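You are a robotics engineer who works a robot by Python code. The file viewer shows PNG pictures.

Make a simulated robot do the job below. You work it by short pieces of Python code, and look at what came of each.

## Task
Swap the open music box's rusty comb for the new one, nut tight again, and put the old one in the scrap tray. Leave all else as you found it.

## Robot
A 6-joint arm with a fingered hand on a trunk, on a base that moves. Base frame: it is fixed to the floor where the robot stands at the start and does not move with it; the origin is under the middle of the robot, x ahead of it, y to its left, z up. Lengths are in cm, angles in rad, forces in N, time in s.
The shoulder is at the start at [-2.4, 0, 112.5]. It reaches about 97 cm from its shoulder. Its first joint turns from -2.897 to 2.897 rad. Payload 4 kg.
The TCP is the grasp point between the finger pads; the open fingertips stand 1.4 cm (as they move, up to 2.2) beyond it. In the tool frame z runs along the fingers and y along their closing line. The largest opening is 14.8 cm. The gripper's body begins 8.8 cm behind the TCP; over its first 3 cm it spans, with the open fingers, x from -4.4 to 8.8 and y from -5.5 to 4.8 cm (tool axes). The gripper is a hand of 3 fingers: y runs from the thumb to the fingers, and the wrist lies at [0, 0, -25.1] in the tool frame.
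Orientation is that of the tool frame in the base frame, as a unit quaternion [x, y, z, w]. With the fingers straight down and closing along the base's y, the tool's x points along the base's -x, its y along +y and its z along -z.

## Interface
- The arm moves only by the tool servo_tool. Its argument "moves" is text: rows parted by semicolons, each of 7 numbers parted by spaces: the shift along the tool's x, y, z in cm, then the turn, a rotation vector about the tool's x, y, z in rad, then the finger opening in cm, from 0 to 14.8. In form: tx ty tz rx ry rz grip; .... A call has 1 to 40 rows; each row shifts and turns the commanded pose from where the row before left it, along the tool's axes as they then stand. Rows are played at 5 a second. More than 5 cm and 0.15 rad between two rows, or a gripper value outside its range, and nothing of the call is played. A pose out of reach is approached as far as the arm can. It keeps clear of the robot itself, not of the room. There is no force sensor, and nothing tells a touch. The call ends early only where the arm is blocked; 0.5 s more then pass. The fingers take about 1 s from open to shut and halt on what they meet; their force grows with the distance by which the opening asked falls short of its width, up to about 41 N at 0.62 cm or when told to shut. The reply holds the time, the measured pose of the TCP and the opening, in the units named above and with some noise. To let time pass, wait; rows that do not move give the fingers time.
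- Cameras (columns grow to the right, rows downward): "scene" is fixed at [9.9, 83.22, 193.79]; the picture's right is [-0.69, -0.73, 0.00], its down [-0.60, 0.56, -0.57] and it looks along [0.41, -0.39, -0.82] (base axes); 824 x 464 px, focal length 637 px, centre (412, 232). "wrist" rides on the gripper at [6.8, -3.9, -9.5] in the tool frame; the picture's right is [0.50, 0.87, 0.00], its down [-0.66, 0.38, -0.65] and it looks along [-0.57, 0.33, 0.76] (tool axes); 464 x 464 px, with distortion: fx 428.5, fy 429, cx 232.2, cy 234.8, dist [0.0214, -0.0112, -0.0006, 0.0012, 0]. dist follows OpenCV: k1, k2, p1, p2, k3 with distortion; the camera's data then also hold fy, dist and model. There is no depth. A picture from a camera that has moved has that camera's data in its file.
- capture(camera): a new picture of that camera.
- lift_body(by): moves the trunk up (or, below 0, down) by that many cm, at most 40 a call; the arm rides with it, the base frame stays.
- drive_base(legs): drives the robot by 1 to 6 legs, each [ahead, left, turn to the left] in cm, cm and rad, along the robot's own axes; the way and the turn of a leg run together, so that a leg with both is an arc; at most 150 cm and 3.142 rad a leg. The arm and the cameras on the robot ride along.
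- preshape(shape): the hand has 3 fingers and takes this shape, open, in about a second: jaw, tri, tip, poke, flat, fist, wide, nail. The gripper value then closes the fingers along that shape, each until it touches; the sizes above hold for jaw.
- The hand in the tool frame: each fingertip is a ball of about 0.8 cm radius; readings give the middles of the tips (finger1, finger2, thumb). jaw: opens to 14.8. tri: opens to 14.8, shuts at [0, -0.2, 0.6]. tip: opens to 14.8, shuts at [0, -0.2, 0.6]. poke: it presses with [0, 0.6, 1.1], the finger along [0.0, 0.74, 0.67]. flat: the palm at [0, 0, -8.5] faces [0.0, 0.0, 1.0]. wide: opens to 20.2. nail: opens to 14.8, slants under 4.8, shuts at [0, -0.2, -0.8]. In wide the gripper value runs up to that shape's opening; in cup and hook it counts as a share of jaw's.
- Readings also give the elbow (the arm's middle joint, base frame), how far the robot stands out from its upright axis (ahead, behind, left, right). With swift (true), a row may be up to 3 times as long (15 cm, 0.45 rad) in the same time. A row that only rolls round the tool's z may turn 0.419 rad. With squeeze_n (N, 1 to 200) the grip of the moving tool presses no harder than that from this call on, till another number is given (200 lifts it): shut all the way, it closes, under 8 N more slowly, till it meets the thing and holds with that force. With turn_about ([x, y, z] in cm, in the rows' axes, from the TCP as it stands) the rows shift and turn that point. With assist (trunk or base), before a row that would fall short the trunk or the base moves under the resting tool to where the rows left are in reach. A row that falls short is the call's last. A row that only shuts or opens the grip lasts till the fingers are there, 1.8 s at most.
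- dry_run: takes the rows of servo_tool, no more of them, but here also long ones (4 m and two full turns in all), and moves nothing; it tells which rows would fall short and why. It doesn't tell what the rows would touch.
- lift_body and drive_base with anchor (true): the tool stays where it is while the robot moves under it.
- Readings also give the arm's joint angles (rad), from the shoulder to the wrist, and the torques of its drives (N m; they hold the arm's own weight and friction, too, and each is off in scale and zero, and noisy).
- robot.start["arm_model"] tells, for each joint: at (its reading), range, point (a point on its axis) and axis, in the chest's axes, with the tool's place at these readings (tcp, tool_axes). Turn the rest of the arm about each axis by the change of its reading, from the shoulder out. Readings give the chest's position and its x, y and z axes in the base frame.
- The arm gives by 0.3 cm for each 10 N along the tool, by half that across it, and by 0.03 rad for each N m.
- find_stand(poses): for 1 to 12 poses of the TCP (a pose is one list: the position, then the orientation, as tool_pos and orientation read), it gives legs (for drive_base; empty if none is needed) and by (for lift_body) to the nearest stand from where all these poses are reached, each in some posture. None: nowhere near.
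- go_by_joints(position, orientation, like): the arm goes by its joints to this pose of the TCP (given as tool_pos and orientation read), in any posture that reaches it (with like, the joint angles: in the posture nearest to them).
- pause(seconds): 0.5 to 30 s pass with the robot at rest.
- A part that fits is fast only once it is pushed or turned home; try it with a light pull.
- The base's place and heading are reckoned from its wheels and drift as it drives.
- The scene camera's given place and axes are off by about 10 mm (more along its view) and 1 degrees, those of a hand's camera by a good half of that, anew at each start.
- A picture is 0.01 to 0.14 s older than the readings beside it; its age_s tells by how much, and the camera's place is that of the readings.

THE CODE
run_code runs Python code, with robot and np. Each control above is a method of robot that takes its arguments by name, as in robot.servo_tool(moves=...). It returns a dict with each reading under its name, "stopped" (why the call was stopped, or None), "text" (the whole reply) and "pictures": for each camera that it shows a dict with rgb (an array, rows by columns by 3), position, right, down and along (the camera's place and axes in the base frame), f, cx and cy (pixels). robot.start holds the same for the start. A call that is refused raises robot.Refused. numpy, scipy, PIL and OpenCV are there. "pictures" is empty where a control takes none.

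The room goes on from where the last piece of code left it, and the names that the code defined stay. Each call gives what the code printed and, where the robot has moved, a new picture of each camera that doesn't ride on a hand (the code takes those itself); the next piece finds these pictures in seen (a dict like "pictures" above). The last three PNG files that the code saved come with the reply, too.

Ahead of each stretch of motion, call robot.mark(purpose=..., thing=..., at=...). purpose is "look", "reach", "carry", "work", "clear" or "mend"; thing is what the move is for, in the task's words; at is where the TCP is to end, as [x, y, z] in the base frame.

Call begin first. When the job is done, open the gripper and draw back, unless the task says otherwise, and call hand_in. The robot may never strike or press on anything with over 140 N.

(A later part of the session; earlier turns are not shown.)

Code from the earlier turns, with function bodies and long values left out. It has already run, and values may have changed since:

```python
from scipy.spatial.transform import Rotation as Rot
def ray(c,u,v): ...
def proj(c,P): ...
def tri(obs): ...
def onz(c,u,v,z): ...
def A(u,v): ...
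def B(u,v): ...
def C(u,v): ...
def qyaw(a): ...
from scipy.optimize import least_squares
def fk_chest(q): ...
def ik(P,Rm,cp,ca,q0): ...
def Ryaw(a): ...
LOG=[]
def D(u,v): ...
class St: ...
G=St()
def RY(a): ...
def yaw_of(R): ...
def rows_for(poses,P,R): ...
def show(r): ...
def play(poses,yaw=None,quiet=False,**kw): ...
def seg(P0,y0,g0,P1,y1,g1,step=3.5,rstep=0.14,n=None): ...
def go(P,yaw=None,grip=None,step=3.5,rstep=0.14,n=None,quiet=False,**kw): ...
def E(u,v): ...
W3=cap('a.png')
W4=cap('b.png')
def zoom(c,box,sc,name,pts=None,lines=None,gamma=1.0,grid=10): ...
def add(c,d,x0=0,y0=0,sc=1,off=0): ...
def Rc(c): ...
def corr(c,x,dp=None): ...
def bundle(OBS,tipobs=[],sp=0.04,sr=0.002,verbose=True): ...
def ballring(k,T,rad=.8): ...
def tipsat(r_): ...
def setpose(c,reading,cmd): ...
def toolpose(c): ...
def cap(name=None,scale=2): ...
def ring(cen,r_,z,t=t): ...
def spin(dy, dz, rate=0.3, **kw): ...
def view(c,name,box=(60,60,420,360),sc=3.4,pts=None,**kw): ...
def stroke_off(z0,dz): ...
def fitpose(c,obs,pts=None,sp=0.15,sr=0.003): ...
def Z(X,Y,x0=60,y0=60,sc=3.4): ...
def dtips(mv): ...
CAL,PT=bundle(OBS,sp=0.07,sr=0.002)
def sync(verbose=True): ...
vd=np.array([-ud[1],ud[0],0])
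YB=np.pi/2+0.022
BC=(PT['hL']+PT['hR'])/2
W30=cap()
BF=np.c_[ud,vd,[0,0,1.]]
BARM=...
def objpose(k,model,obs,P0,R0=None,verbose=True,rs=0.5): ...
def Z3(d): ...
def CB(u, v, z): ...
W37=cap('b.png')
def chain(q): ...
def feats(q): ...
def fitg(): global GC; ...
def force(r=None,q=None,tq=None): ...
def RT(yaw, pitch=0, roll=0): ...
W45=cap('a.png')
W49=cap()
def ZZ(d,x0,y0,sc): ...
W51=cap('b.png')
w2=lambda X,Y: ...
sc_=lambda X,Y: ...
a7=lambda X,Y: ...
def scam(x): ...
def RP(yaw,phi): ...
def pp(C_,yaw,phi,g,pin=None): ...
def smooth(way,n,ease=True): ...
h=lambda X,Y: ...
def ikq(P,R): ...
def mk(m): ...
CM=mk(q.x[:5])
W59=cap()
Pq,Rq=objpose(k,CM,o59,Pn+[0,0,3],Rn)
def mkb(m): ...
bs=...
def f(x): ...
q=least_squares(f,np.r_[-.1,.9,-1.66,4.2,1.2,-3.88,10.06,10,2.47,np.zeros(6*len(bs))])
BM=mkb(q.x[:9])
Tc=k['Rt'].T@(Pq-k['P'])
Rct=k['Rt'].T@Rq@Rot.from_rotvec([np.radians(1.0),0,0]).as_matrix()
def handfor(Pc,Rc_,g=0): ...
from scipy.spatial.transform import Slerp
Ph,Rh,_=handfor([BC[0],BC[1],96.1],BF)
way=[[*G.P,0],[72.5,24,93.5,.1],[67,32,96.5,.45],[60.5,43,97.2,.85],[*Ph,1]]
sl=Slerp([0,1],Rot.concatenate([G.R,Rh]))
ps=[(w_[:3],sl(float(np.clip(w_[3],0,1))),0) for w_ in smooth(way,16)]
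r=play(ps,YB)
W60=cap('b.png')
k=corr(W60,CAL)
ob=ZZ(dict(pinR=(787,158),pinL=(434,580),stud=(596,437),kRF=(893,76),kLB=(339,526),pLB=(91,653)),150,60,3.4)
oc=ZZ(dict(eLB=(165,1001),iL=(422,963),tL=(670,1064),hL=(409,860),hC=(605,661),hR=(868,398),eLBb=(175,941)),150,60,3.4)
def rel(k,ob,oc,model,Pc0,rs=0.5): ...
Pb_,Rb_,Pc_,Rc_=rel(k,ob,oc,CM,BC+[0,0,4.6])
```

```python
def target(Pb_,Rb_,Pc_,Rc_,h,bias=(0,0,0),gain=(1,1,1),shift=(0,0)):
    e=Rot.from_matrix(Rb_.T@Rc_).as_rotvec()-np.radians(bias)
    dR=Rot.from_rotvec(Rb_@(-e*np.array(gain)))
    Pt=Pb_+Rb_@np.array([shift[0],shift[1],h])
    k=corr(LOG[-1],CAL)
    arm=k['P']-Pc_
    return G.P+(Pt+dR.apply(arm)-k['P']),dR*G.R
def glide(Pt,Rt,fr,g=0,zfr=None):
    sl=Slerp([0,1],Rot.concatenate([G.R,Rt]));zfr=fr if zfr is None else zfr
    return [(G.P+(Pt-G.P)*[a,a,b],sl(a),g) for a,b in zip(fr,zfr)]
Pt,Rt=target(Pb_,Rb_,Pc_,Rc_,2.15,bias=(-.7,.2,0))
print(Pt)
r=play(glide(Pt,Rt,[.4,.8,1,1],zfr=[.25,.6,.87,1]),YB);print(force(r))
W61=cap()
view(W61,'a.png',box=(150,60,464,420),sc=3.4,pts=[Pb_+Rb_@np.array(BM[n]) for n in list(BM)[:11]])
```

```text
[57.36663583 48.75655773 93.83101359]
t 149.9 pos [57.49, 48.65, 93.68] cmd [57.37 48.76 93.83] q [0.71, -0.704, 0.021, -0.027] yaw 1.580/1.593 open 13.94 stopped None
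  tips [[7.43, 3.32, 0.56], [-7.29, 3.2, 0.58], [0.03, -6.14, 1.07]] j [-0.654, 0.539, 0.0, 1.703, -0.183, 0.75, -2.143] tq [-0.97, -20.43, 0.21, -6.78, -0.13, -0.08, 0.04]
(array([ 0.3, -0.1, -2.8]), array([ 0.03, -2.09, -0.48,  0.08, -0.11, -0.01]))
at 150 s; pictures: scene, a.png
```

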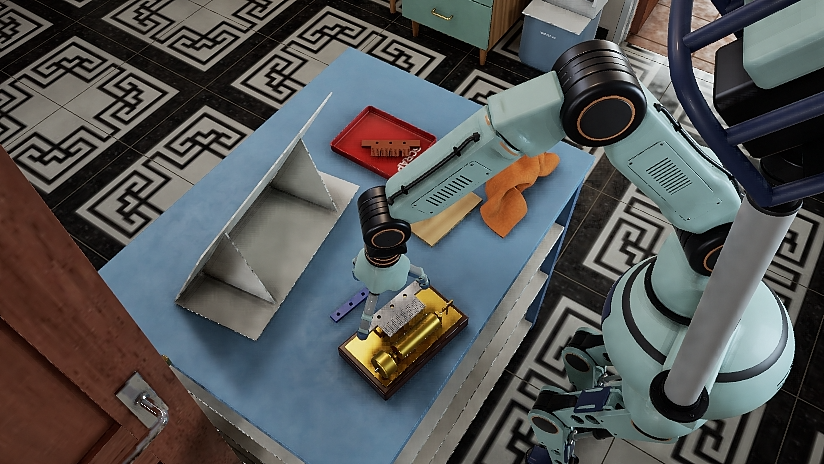

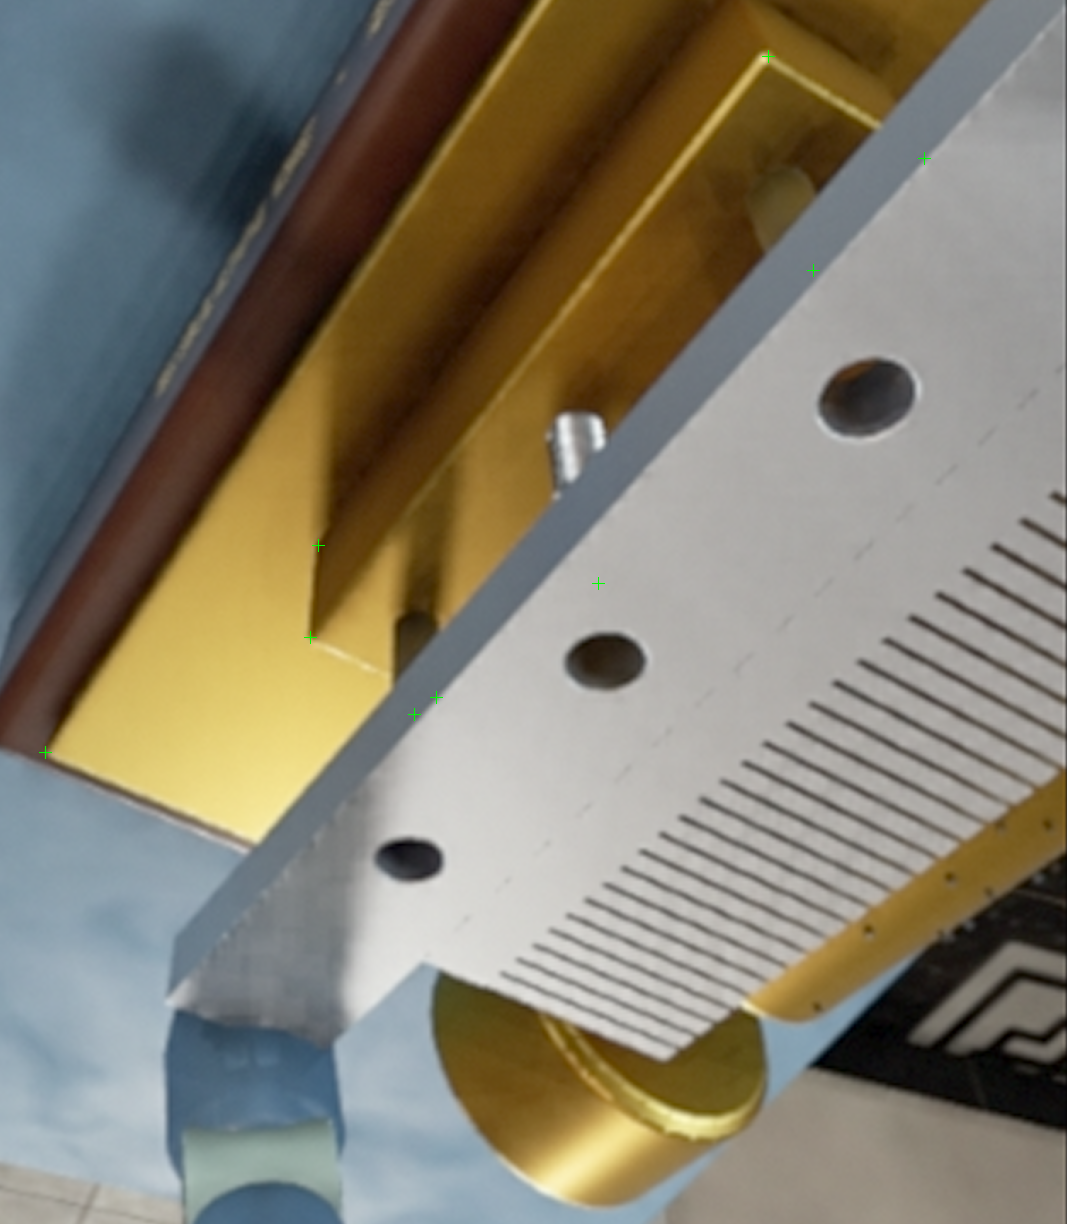

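```python
k=corr(W61,CAL)
ob1=ZZ(dict(kRB=(768,57),kLB=(310,640),pLB=(46,752),kRBb=(745,3)),150,60,3.4)
for n,d in dict(kRB=(.6,.3),kLB=(.3,-.7),pLB=(.5,-.3),kRBb=(-.6,-.3)).items(): ob1[n]=ob1[n]+d
ob1.pop('kRBb')
oc1=dict(oc);oc1['tL']=Z(668,1063,150,60,3.4);oc1['hC']=Z(605,661,150,60,3.4)
Pb1,Rb1=objpose(k,BM,ob1,Pb_,Rb_,rs=np.array([.002,.002,.003]))
Pc1,Rc1=objpose(k,CM,oc1,Pc_)
print((Rb1.T@(Pc1-Pb1)).round(3),np.degrees(Rot.from_matrix(Rb1.T@Rc1).as_rotvec()).round(2))
print('with previous box pose',(Rb_.T@(Pc1-Pb_)).round(3))
t=np.linspace(0,2*np.pi,40)
def circ(P,R,c,rad): return P+(R@(np.array(c)[:,None]+rad*np.array([np.cos(t),np.sin(t),0*t]))).T
L=[proj(k,circ(Pb1,Rb1,[u,0,-1.7],.29)) for u in (-3.18,0,3.18)]+[proj(k,circ(Pc1,Rc1,[u,0,0],.36)) for u in (-3.18,0,3.18)]
zoom(W61,(240,90,440,330),5,'a.png',lines=L,gamma=.7)
```

```text
pos [54.6  48.65 91.51] rot deg (roll,pitch,yaw) [ 0.  0. -0.] res 0.2 sd [0.016 0.015 0.034 0.002 0.002 0.002]
pos [54.68 48.64 93.6 ] rot deg (roll,pitch,yaw) [-0.4 -0.6 -0.4] res 0.4 sd [0.027 0.022 0.04  0.004 0.004 0.003]
[-1.000e-03 -7.300e-02  2.097e+00] [-0.58 -0.25  0.02]
with previous box pose [ 0.009 -0.044  2.077]
at 150 s; pictures: a.png
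```

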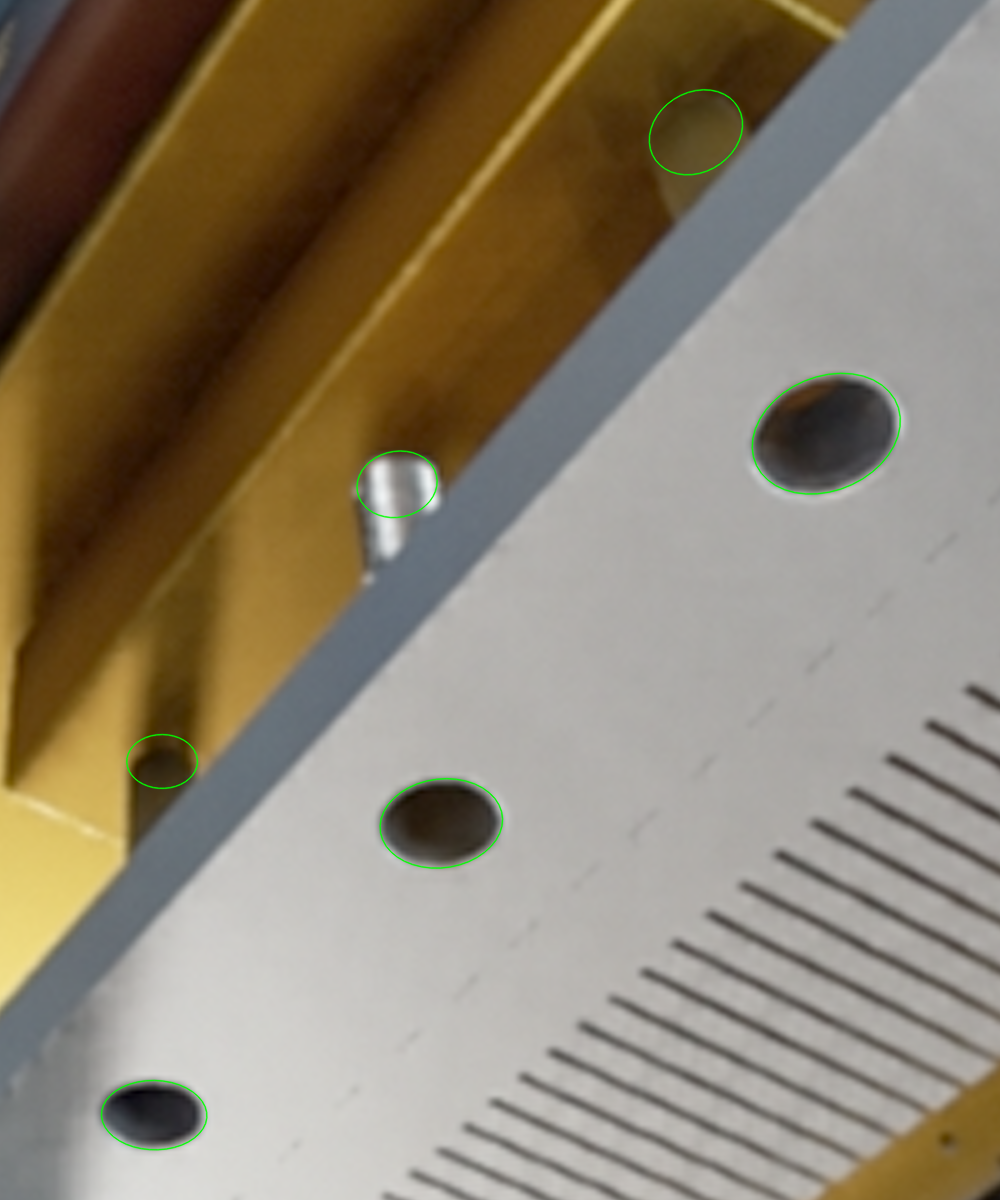

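```python
P0=G.P+vd*0.05;R0=G.R
r=play([(P0+[0,0,-d],R0,0) for d in (.15,.4,.65,.95)],YB);print(force(r))
W62=cap()
view(W62,'a.png',box=(150,60,464,420),sc=3.4,pts=[Pb1+Rb1@np.array(BM[n]) for n in list(BM)[:11]])
```

```text
t 153.3 pos [57.44, 48.83, 92.73] cmd [57.32 48.76 92.88] q [0.71, -0.704, 0.021, -0.027] yaw 1.580/1.593 open 13.94 stopped None
  tips [[7.43, 3.32, 0.56], [-7.29, 3.2, 0.58], [0.03, -6.14, 1.07]] j [-0.656, 0.553, 0.0, 1.709, -0.188, 0.731, -2.136] tq [-1.92, -19.48, 0.29, -7.29, -0.1, -0.02, 0.1]
(array([ 0.7, -0.8, -2.8]), array([-0.92, -1.02, -1.08,  0.11, -0.05,  0.05]))
at 153 s; pictures: scene, a.png
```

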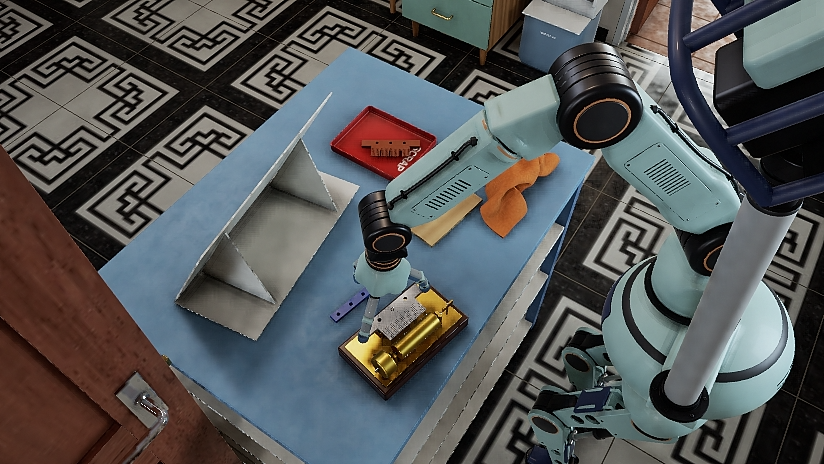

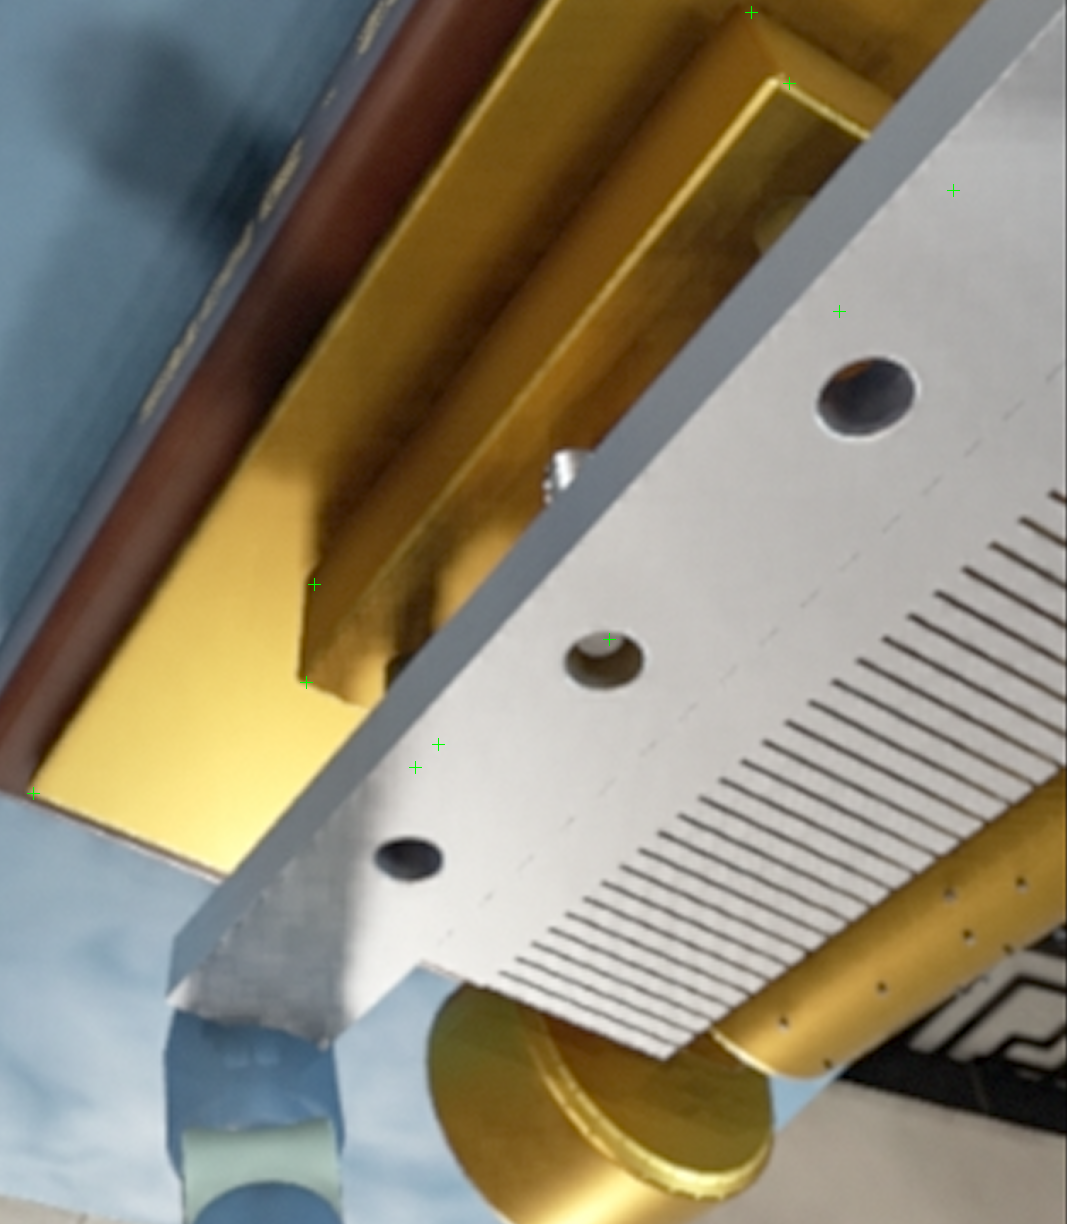

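```python
P0=G.P.copy()
r=play([(P0+[0,0,-d],R0,0) for d in (.25,.5,.8,1.1,1.4)],YB);print(force(r))
W63=cap()
view(W63,'a.png',box=(150,60,464,420),sc=3.4,pts=[Pb1+Rb1@np.array(BM[n]) for n in list(BM)[:11]])
```

```text
t 156.6 pos [57.26, 48.85, 91.37] cmd [57.32 48.76 91.48] q [0.71, -0.703, 0.02, -0.028] yaw 1.581/1.593 open 13.93 stopped None
  tips [[7.31, 3.2, 0.46], [-7.29, 3.2, 0.58], [0.03, -6.14, 1.07]] j [-0.654, 0.574, 0.0, 1.717, -0.194, 0.702, -2.131] tq [-2.09, -19.7, 0.26, -6.0, 0.13, 0.18, 0.09]
(array([ 2.3, -0.4, -2.2]), array([-1.09, -1.07,  0.08,  0.34,  0.15,  0.04]))
at 157 s; pictures: scene, a.png
```

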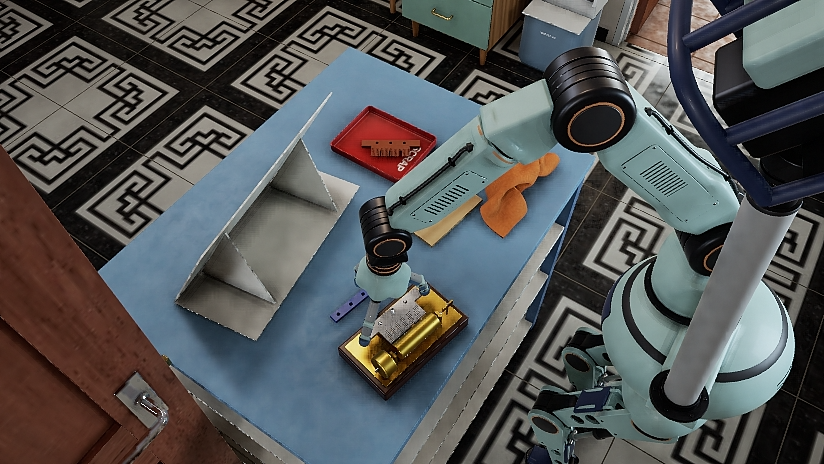

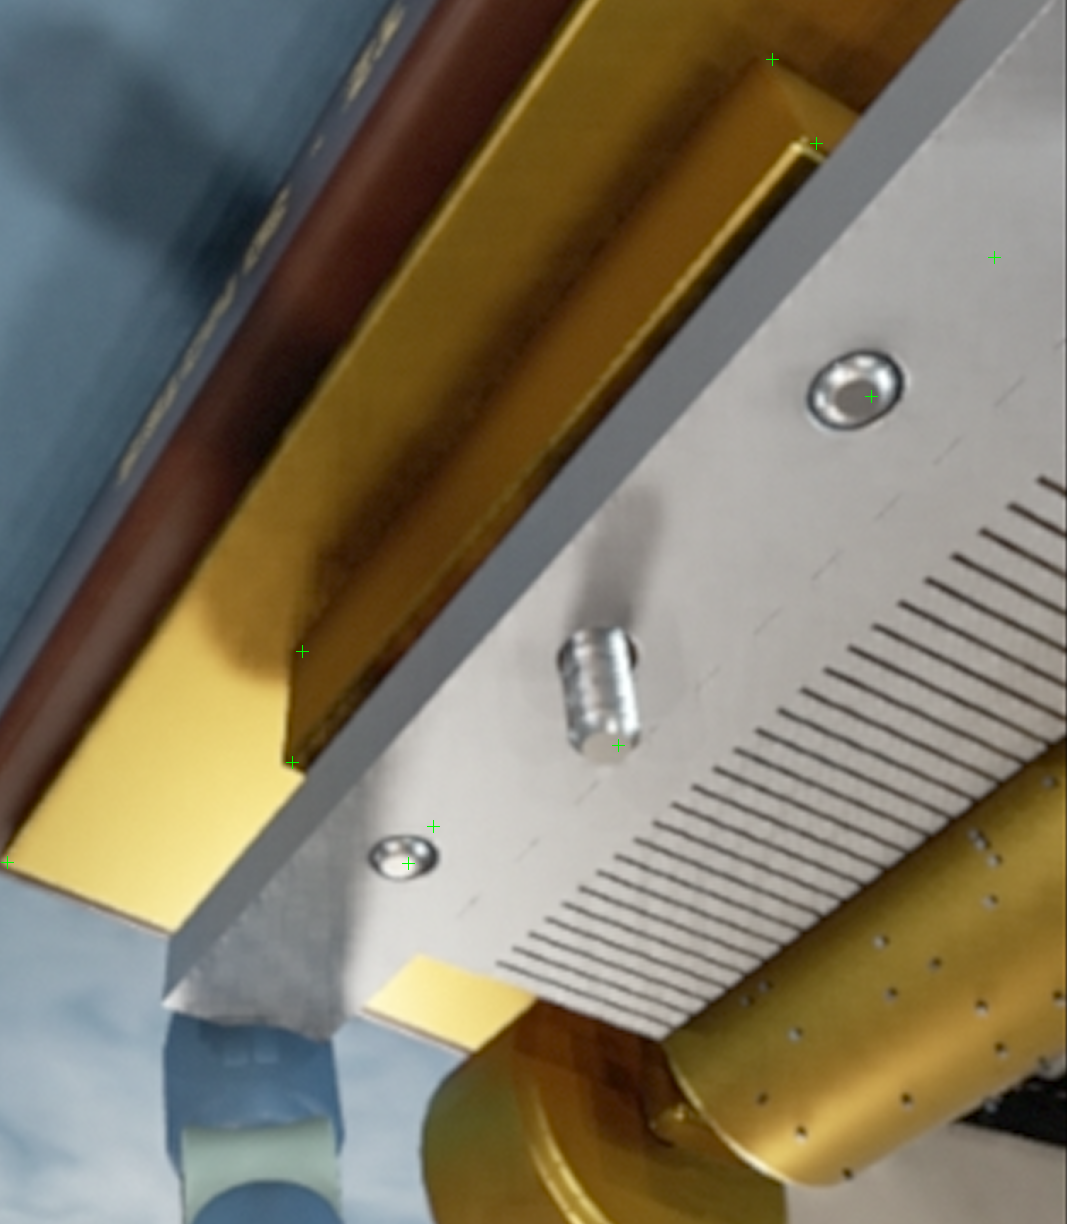

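```python
robot.mark(purpose='work',thing='new comb',at=[57.45,48.76,90.7])
P0=G.P-vd*0.14
r=play([(P0+[0,0,-d],R0,0) for d in (.2,.45,.65,.8)],YB);print(force(r))
W64=cap()
view(W64,'a.png',box=(150,60,464,420),sc=3.4,pts=[Pb1+Rb1@np.array(BM[n]) for n in list(BM)[:11]])
```

```text
t 157.7 pos [57.34, 48.94, 90.79] cmd [57.46 48.76 90.68] q [0.71, -0.703, 0.02, -0.025] yaw 1.581/1.593 open 13.93 stopped None
  tips [[7.31, 3.2, 0.46], [-7.29, 3.2, 0.58], [0.03, -6.14, 1.07]] j [-0.651, 0.59, 0.0, 1.709, -0.194, 0.698, -2.131] tq [-1.06, -17.35, 0.27, -5.52, -0.08, -0.11, 0.05]
(array([ 0. , -0.8,  2.9]), array([-0.06,  1.45,  0.52,  0.13, -0.14,  0.  ]))
at 158 s; pictures: scene, a.png
```

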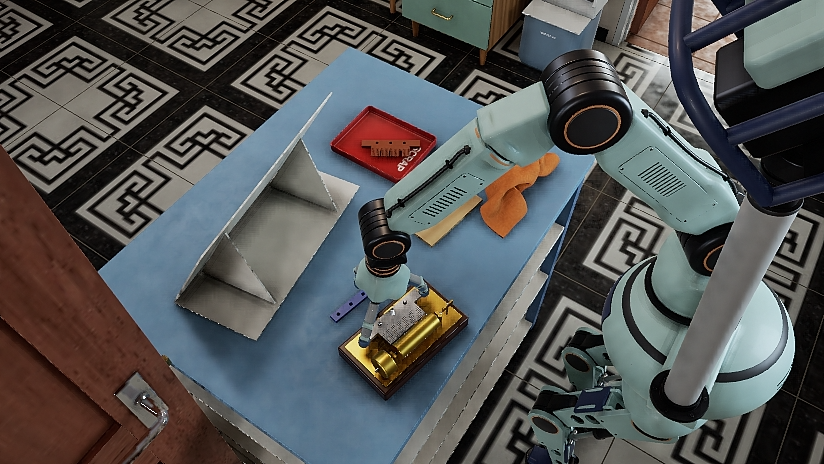

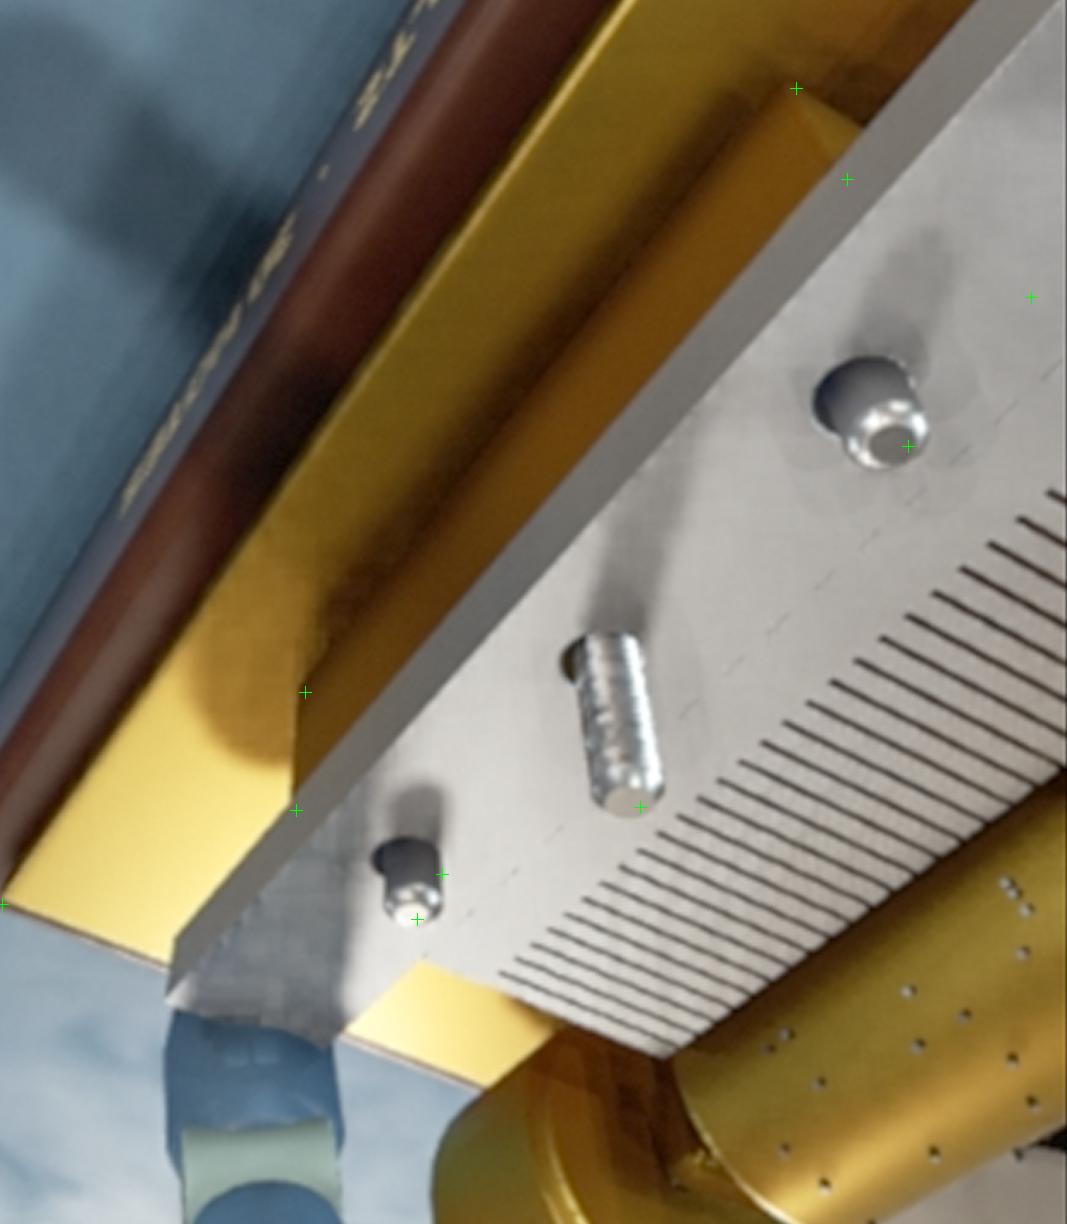

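```python
k=corr(W60,CAL);print('bar',[onz(k,X/2,Y/2,84.88) for X,Y in [(204,211),(247,100),(158,237),(220,268)]])
robot.mark(purpose='clear',thing='new comb',at=[59,49.2,95.5])
P0=G.P.copy()
way=[((.2,0,0),15.2),((.45,0,-.02),16.1),((.65,0,0),17.2),((.7,0,.3),18.2),((.7,0,1.5),18.2),((.9,.1,3.2),18.2),((1.6,.4,4.8),17.5)]
r=play([(P0+d,R0,g) for d,g in way],YB);print(force(r))
W65=cap('a.png')
robot.mark(purpose='reach',thing='clamp bar',at=[63.5,51.4,84.2])
r=play(glide(np.array([62.3,50.9,96.0]),RY(YB),[.5,1],g=15.5),YB)
r=robot.preshape(shape='nail');G.last=r;G.grip=14.8;show(r)
W66=cap('b.png')
```

```text
bar [array([64.09, 54.53, 84.88]), array([64.14, 51.3 , 84.88]), array([64.92, 55.94, 84.88]), array([63.14, 55.82, 84.88])]
t 159.7 pos [59.07, 49.3, 95.56] cmd [59.06 49.16 95.48] q [0.709, -0.704, 0.018, -0.028] yaw 1.578/1.593 open 17.46 stopped None
  tips [[8.11, 4.69, -0.23], [-8.04, 4.73, -0.3], [0.0, -9.44, -0.18]] j [-0.639, 0.538, 0.0, 1.637, -0.166, 0.815, -2.18] tq [-1.13, -18.53, 0.02, -6.67, -0.35, -0.03, 0.13]
(array([-0.4,  0. ,  0.1]), array([-0.13, -0.  , -0.08, -0.14, -0.06,  0.08]))
t 160.6 pos [62.29, 50.97, 96.02] cmd [62.3 50.9 96. ] q [0.715, -0.699, -0.001, -0.002] yaw 1.593/1.593 open 15.93 stopped None
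  tips [[7.59, 4.4, 0.31], [-7.49, 4.19, 0.28], [0.02, -8.74, 0.31]] j [-0.599, 0.642, 0.0, 1.414, -0.087, 0.976, -2.293] tq [-1.08, -20.21, 0.17, -7.04, -0.33, -0.03, 0.11]
t 161.5 pos [62.32, 50.98, 95.98] cmd [62.3 50.9 96. ] q [0.715, -0.699, -0.001, -0.002] yaw 1.593/1.593 open 14.79 stopped None
  tips [[7.09, 4.12, 0.65], [-7.1, 4.16, 0.6], [0.03, -8.14, 0.52]] j [-0.599, 0.642, 0.0, 1.415, -0.089, 0.972, -2.293] tq [-1.26, -20.96, 0.1, -7.13, -0.23, 0.01, 0.06]
at 161 s; pictures: scene, a.png, b.png
```

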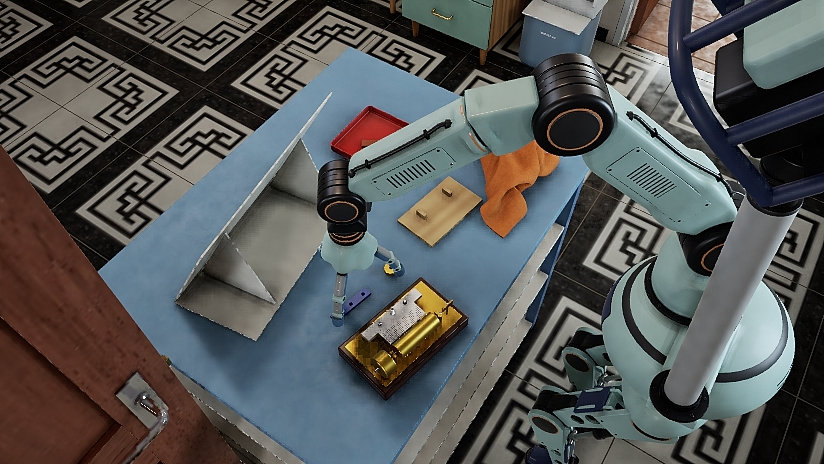

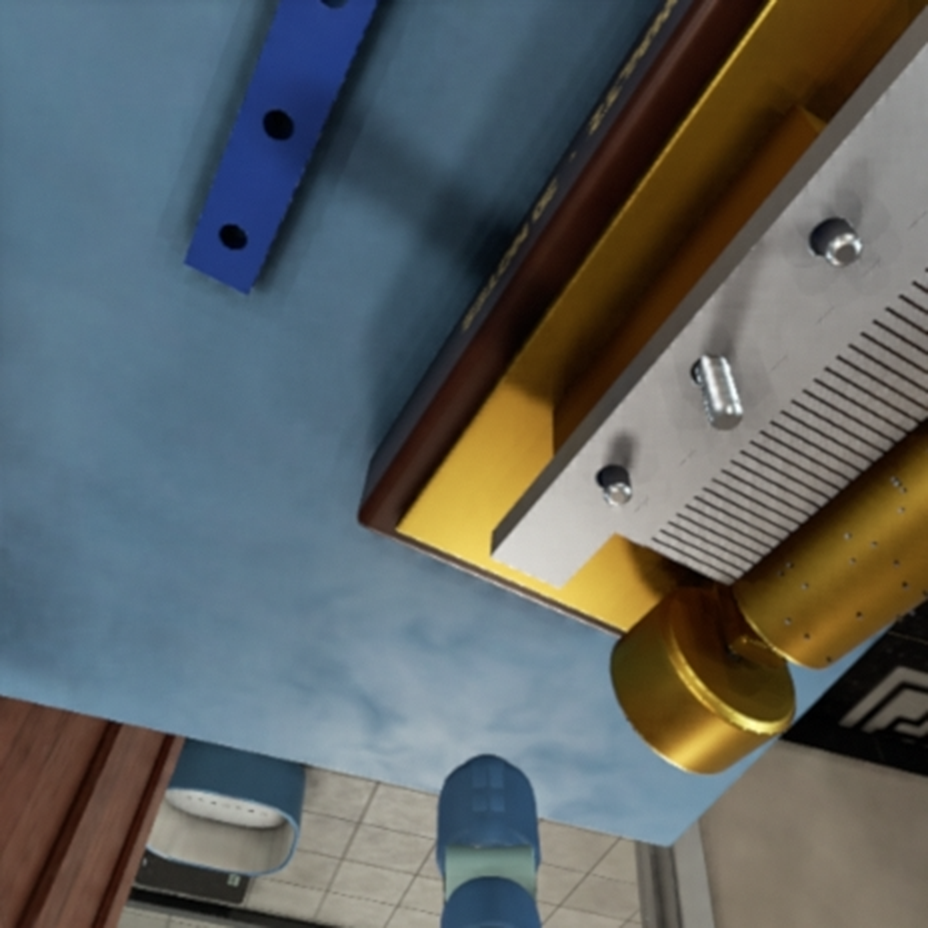

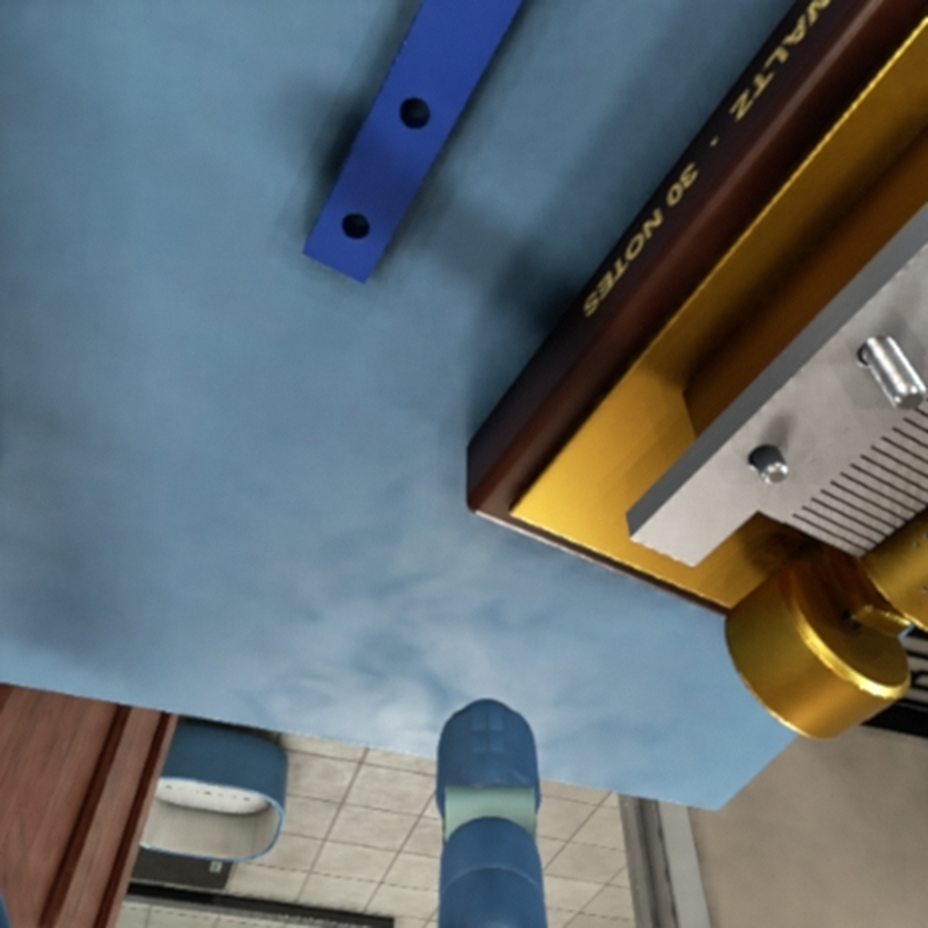

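```python
k=corr(W66,CAL);print('bar',[onz(k,X/2,Y/2,84.9) for X,Y in [(356,226),(414,113),(303,254),(365,283)]])
Bp=np.array([64.14,51.33,84.9]);Pg=Bp+vd*0.65
way=[([62.8,51.1,95.2],11),([63.2,51.25,94],7),([Pg[0],Pg[1],92.6],4.6),([Pg[0],Pg[1],91.0],4.6),([Pg[0],Pg[1],89.5],4.6),([Pg[0],Pg[1],88.2],4.6),([Pg[0],Pg[1],87.2],4.6),([Pg[0],Pg[1],86.6],4.6)]
r=play([(np.array(w_),RY(YB),g) for w_,g in way],YB);print(force(r))
W67=cap()
view(W67,'a.png',box=(40,20,440,380),sc=3,pts=[Bp+BF@np.array(BARM[n]) for n in BARM])
```

```text
bar [array([64.03, 54.49, 84.9 ]), array([64.11, 51.28, 84.9 ]), array([64.87, 55.9 , 84.9 ]), array([63.11, 55.81, 84.9 ])]
t 163.5 pos [63.41, 51.42, 86.64] cmd [63.49 51.32 86.6 ] q [0.715, -0.699, -0.001, -0.002] yaw 1.593/1.593 open 4.82 stopped None
  tips [[2.28, 1.38, -1.02], [-2.41, 1.34, -0.92], [-0.07, -3.12, -0.17]] j [-0.578, 0.81, 0.0, 1.393, -0.096, 0.827, -2.299] tq [-1.24, -22.35, 0.15, -6.1, -0.19, -0.06, 0.07]
(array([ 0.2, -0.1, -0.4]), array([-0.21, -0.91,  0.35,  0.02, -0.09,  0.02]))
at 163 s; pictures: scene, a.png
```

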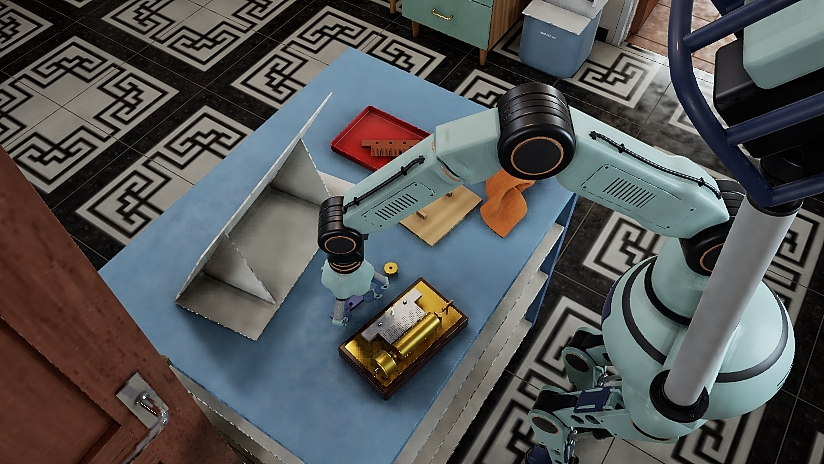

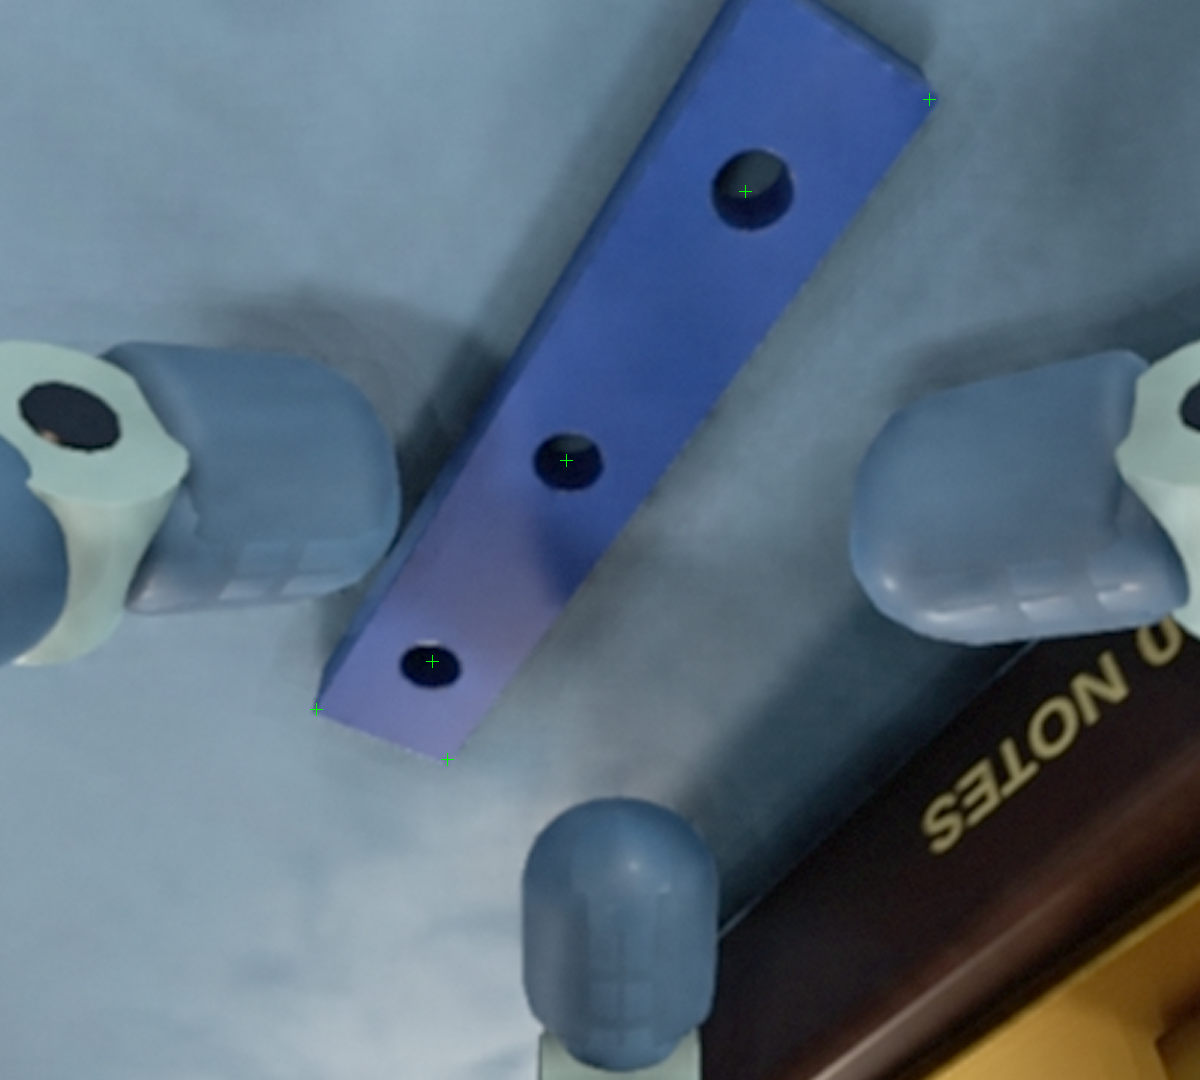

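```python
k=corr(W67,CAL)
Pq,Rq=objpose(k,BARM,ZZ(dict(bRF=(938,97),hR=(753,190),hC=(568,462),hL=(431,666),bLB=(313,712),bLF=(446,764)),40,20,3),Bp,rs=np.array([.01,.01,.1]))
yb=np.arctan2(Rq[1,0],Rq[0,0]);Pg=Pq+Rq[:,1]*0.62;zt=Pq[2]-.8
way=[85.9,85.2,84.7,zt+.25,zt+.1]
r=play([(np.array([Pg[0]+.04,Pg[1]-.04,z]),RY(yb),4.6) for z in way],yb);print(force(r))
W68=cap()
view(W68,'a.png',box=(40,20,440,380),sc=3,pts=[Pq+Rq@np.array(BARM[n]) for n in BARM])
```

```text
pos [64.16 51.25 85.06] rot deg (roll,pitch,yaw) [-0.  -0.1 -0.3] res 0.3 sd [0.012 0.013 0.033 0.008 0.005 0.002]
t 164.8 pos [63.61, 51.01, 84.26] cmd [63.58 51.2  84.36] q [0.715, -0.699, -0.001, -0.002] yaw 1.593/1.588 open 4.73 stopped None
  tips [[2.68, 1.49, -0.78], [-2.72, 1.46, -0.84], [0.08, -3.19, -0.77]] j [-0.569, 0.846, 0.0, 1.393, -0.098, 0.791, -2.302] tq [-1.31, -22.6, 0.05, -6.55, -0.26, -0.01, 0.04]
(array([ 0. , -0. , -1.3]), array([-0.29, -0.95, -0.26, -0.05, -0.04, -0.01]))
at 165 s; pictures: scene, a.png
```

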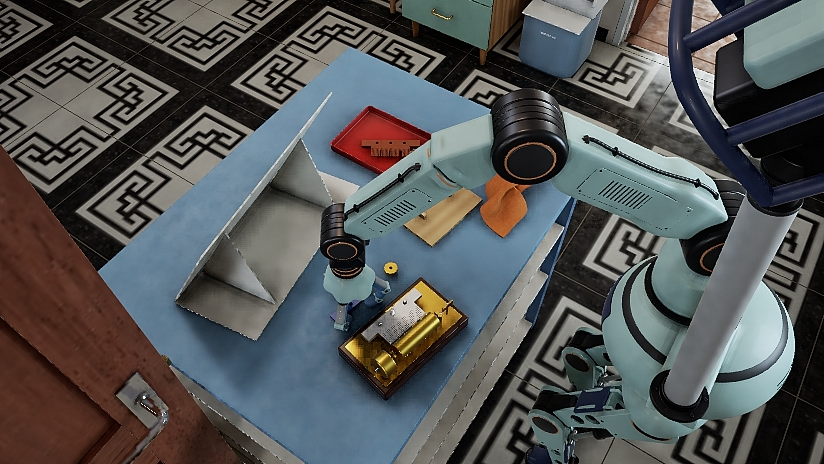

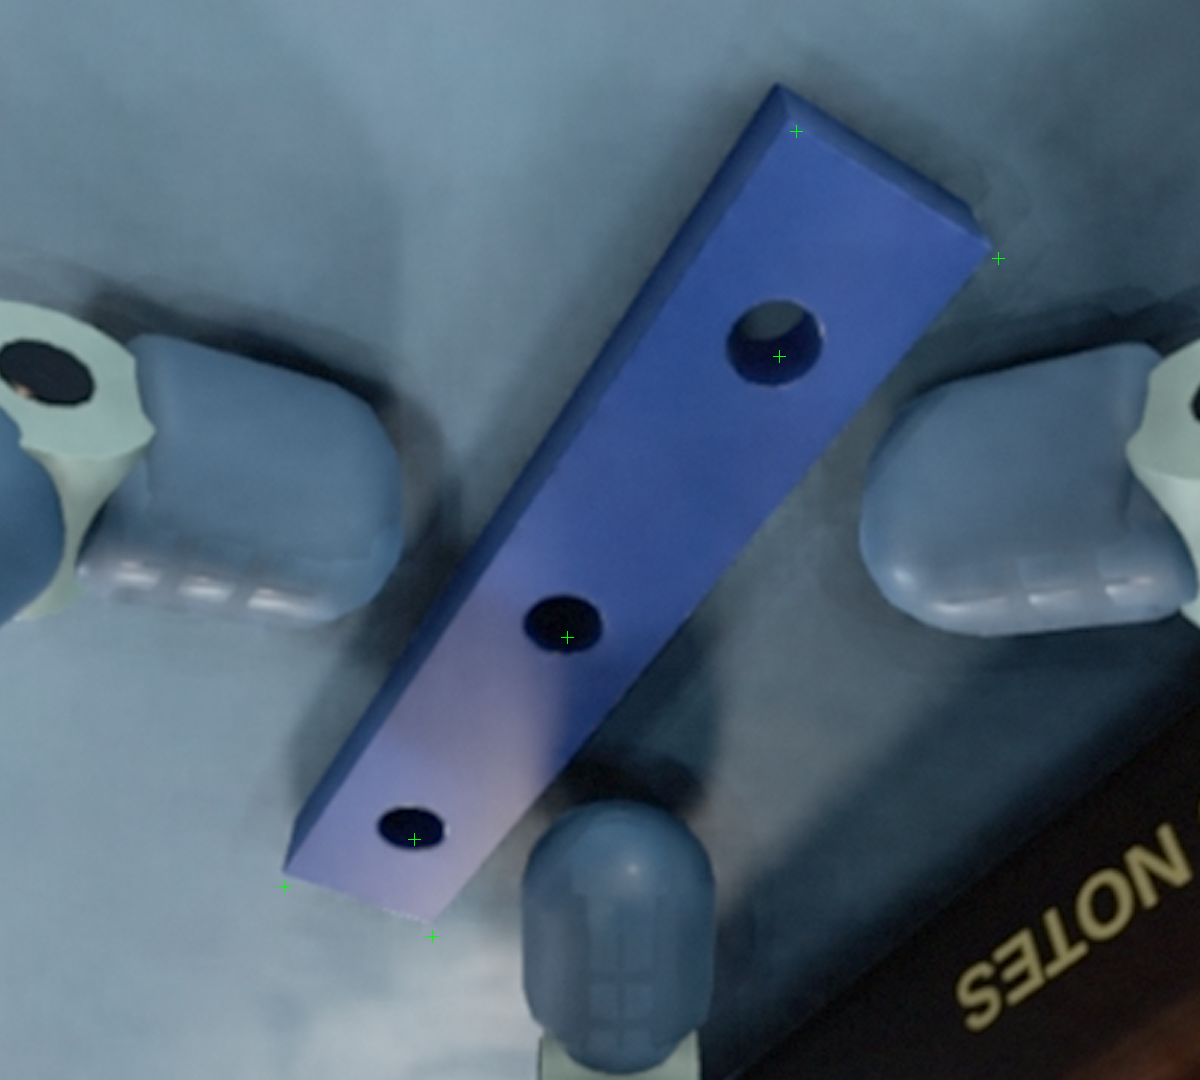

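```python
P0=G.P+[0,0,-.12]
r=play([(P0,G.R,4.6),(P0,G.R,0)],yb,squeeze_n=8);print(force(r))
W69=cap()
view(W69,'a.png',box=(40,20,440,380),sc=3,pts=[Pq+Rq@np.array(BARM[n]) for n in BARM])
robot.mark(purpose='carry',thing='clamp bar',at=[53.8,48.7,90.9])
r=play([(P0+[0,0,d],G.R,0) for d in (.4,1.1,1.9,2.7)],yb);print(force(r))
W70=cap()
view(W70,'b.png',box=(40,20,440,380),sc=3,pts=[Pq+Rq@np.array(BARM[n]) for n in BARM])
```

```text
t 166.3 pos [63.6, 51.14, 84.15] cmd [63.58 51.2  84.24] q [0.715, -0.699, -0.001, -0.002] yaw 1.593/1.588 open 2.0 stopped None
  tips [[1.11, 0.7, -0.81], [-1.31, 0.71, -0.79], [0.02, -2.38, -0.81]] j [-0.569, 0.848, 0.0, 1.393, -0.098, 0.789, -2.302] tq [-1.0, -22.0, 0.2, -6.28, -0.29, -0.08, 0.02]
(array([-0.4, -0. , -0. ]), array([ 0.02, -0.34,  0.  , -0.08, -0.11, -0.03]))
t 167.6 pos [63.48, 51.33, 86.86] cmd [63.58 51.2  86.94] q [0.715, -0.699, -0.001, -0.002] yaw 1.593/1.588 open 0.94 stopped None
  tips [[0.7, -0.03, -1.12], [-0.47, 0.28, -0.95], [0.0, -1.43, -1.14]] j [-0.574, 0.801, 0.0, 1.398, -0.096, 0.831, -2.302] tq [-1.51, -21.84, 0.13, -6.7, -0.17, 0.09, 0.04]
(array([ 0.5, -0.1, -1.1]), array([-0.49, -0.47, -0.23,  0.04,  0.06, -0.01]))
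at 168 s; pictures: scene, a.png, b.png
```

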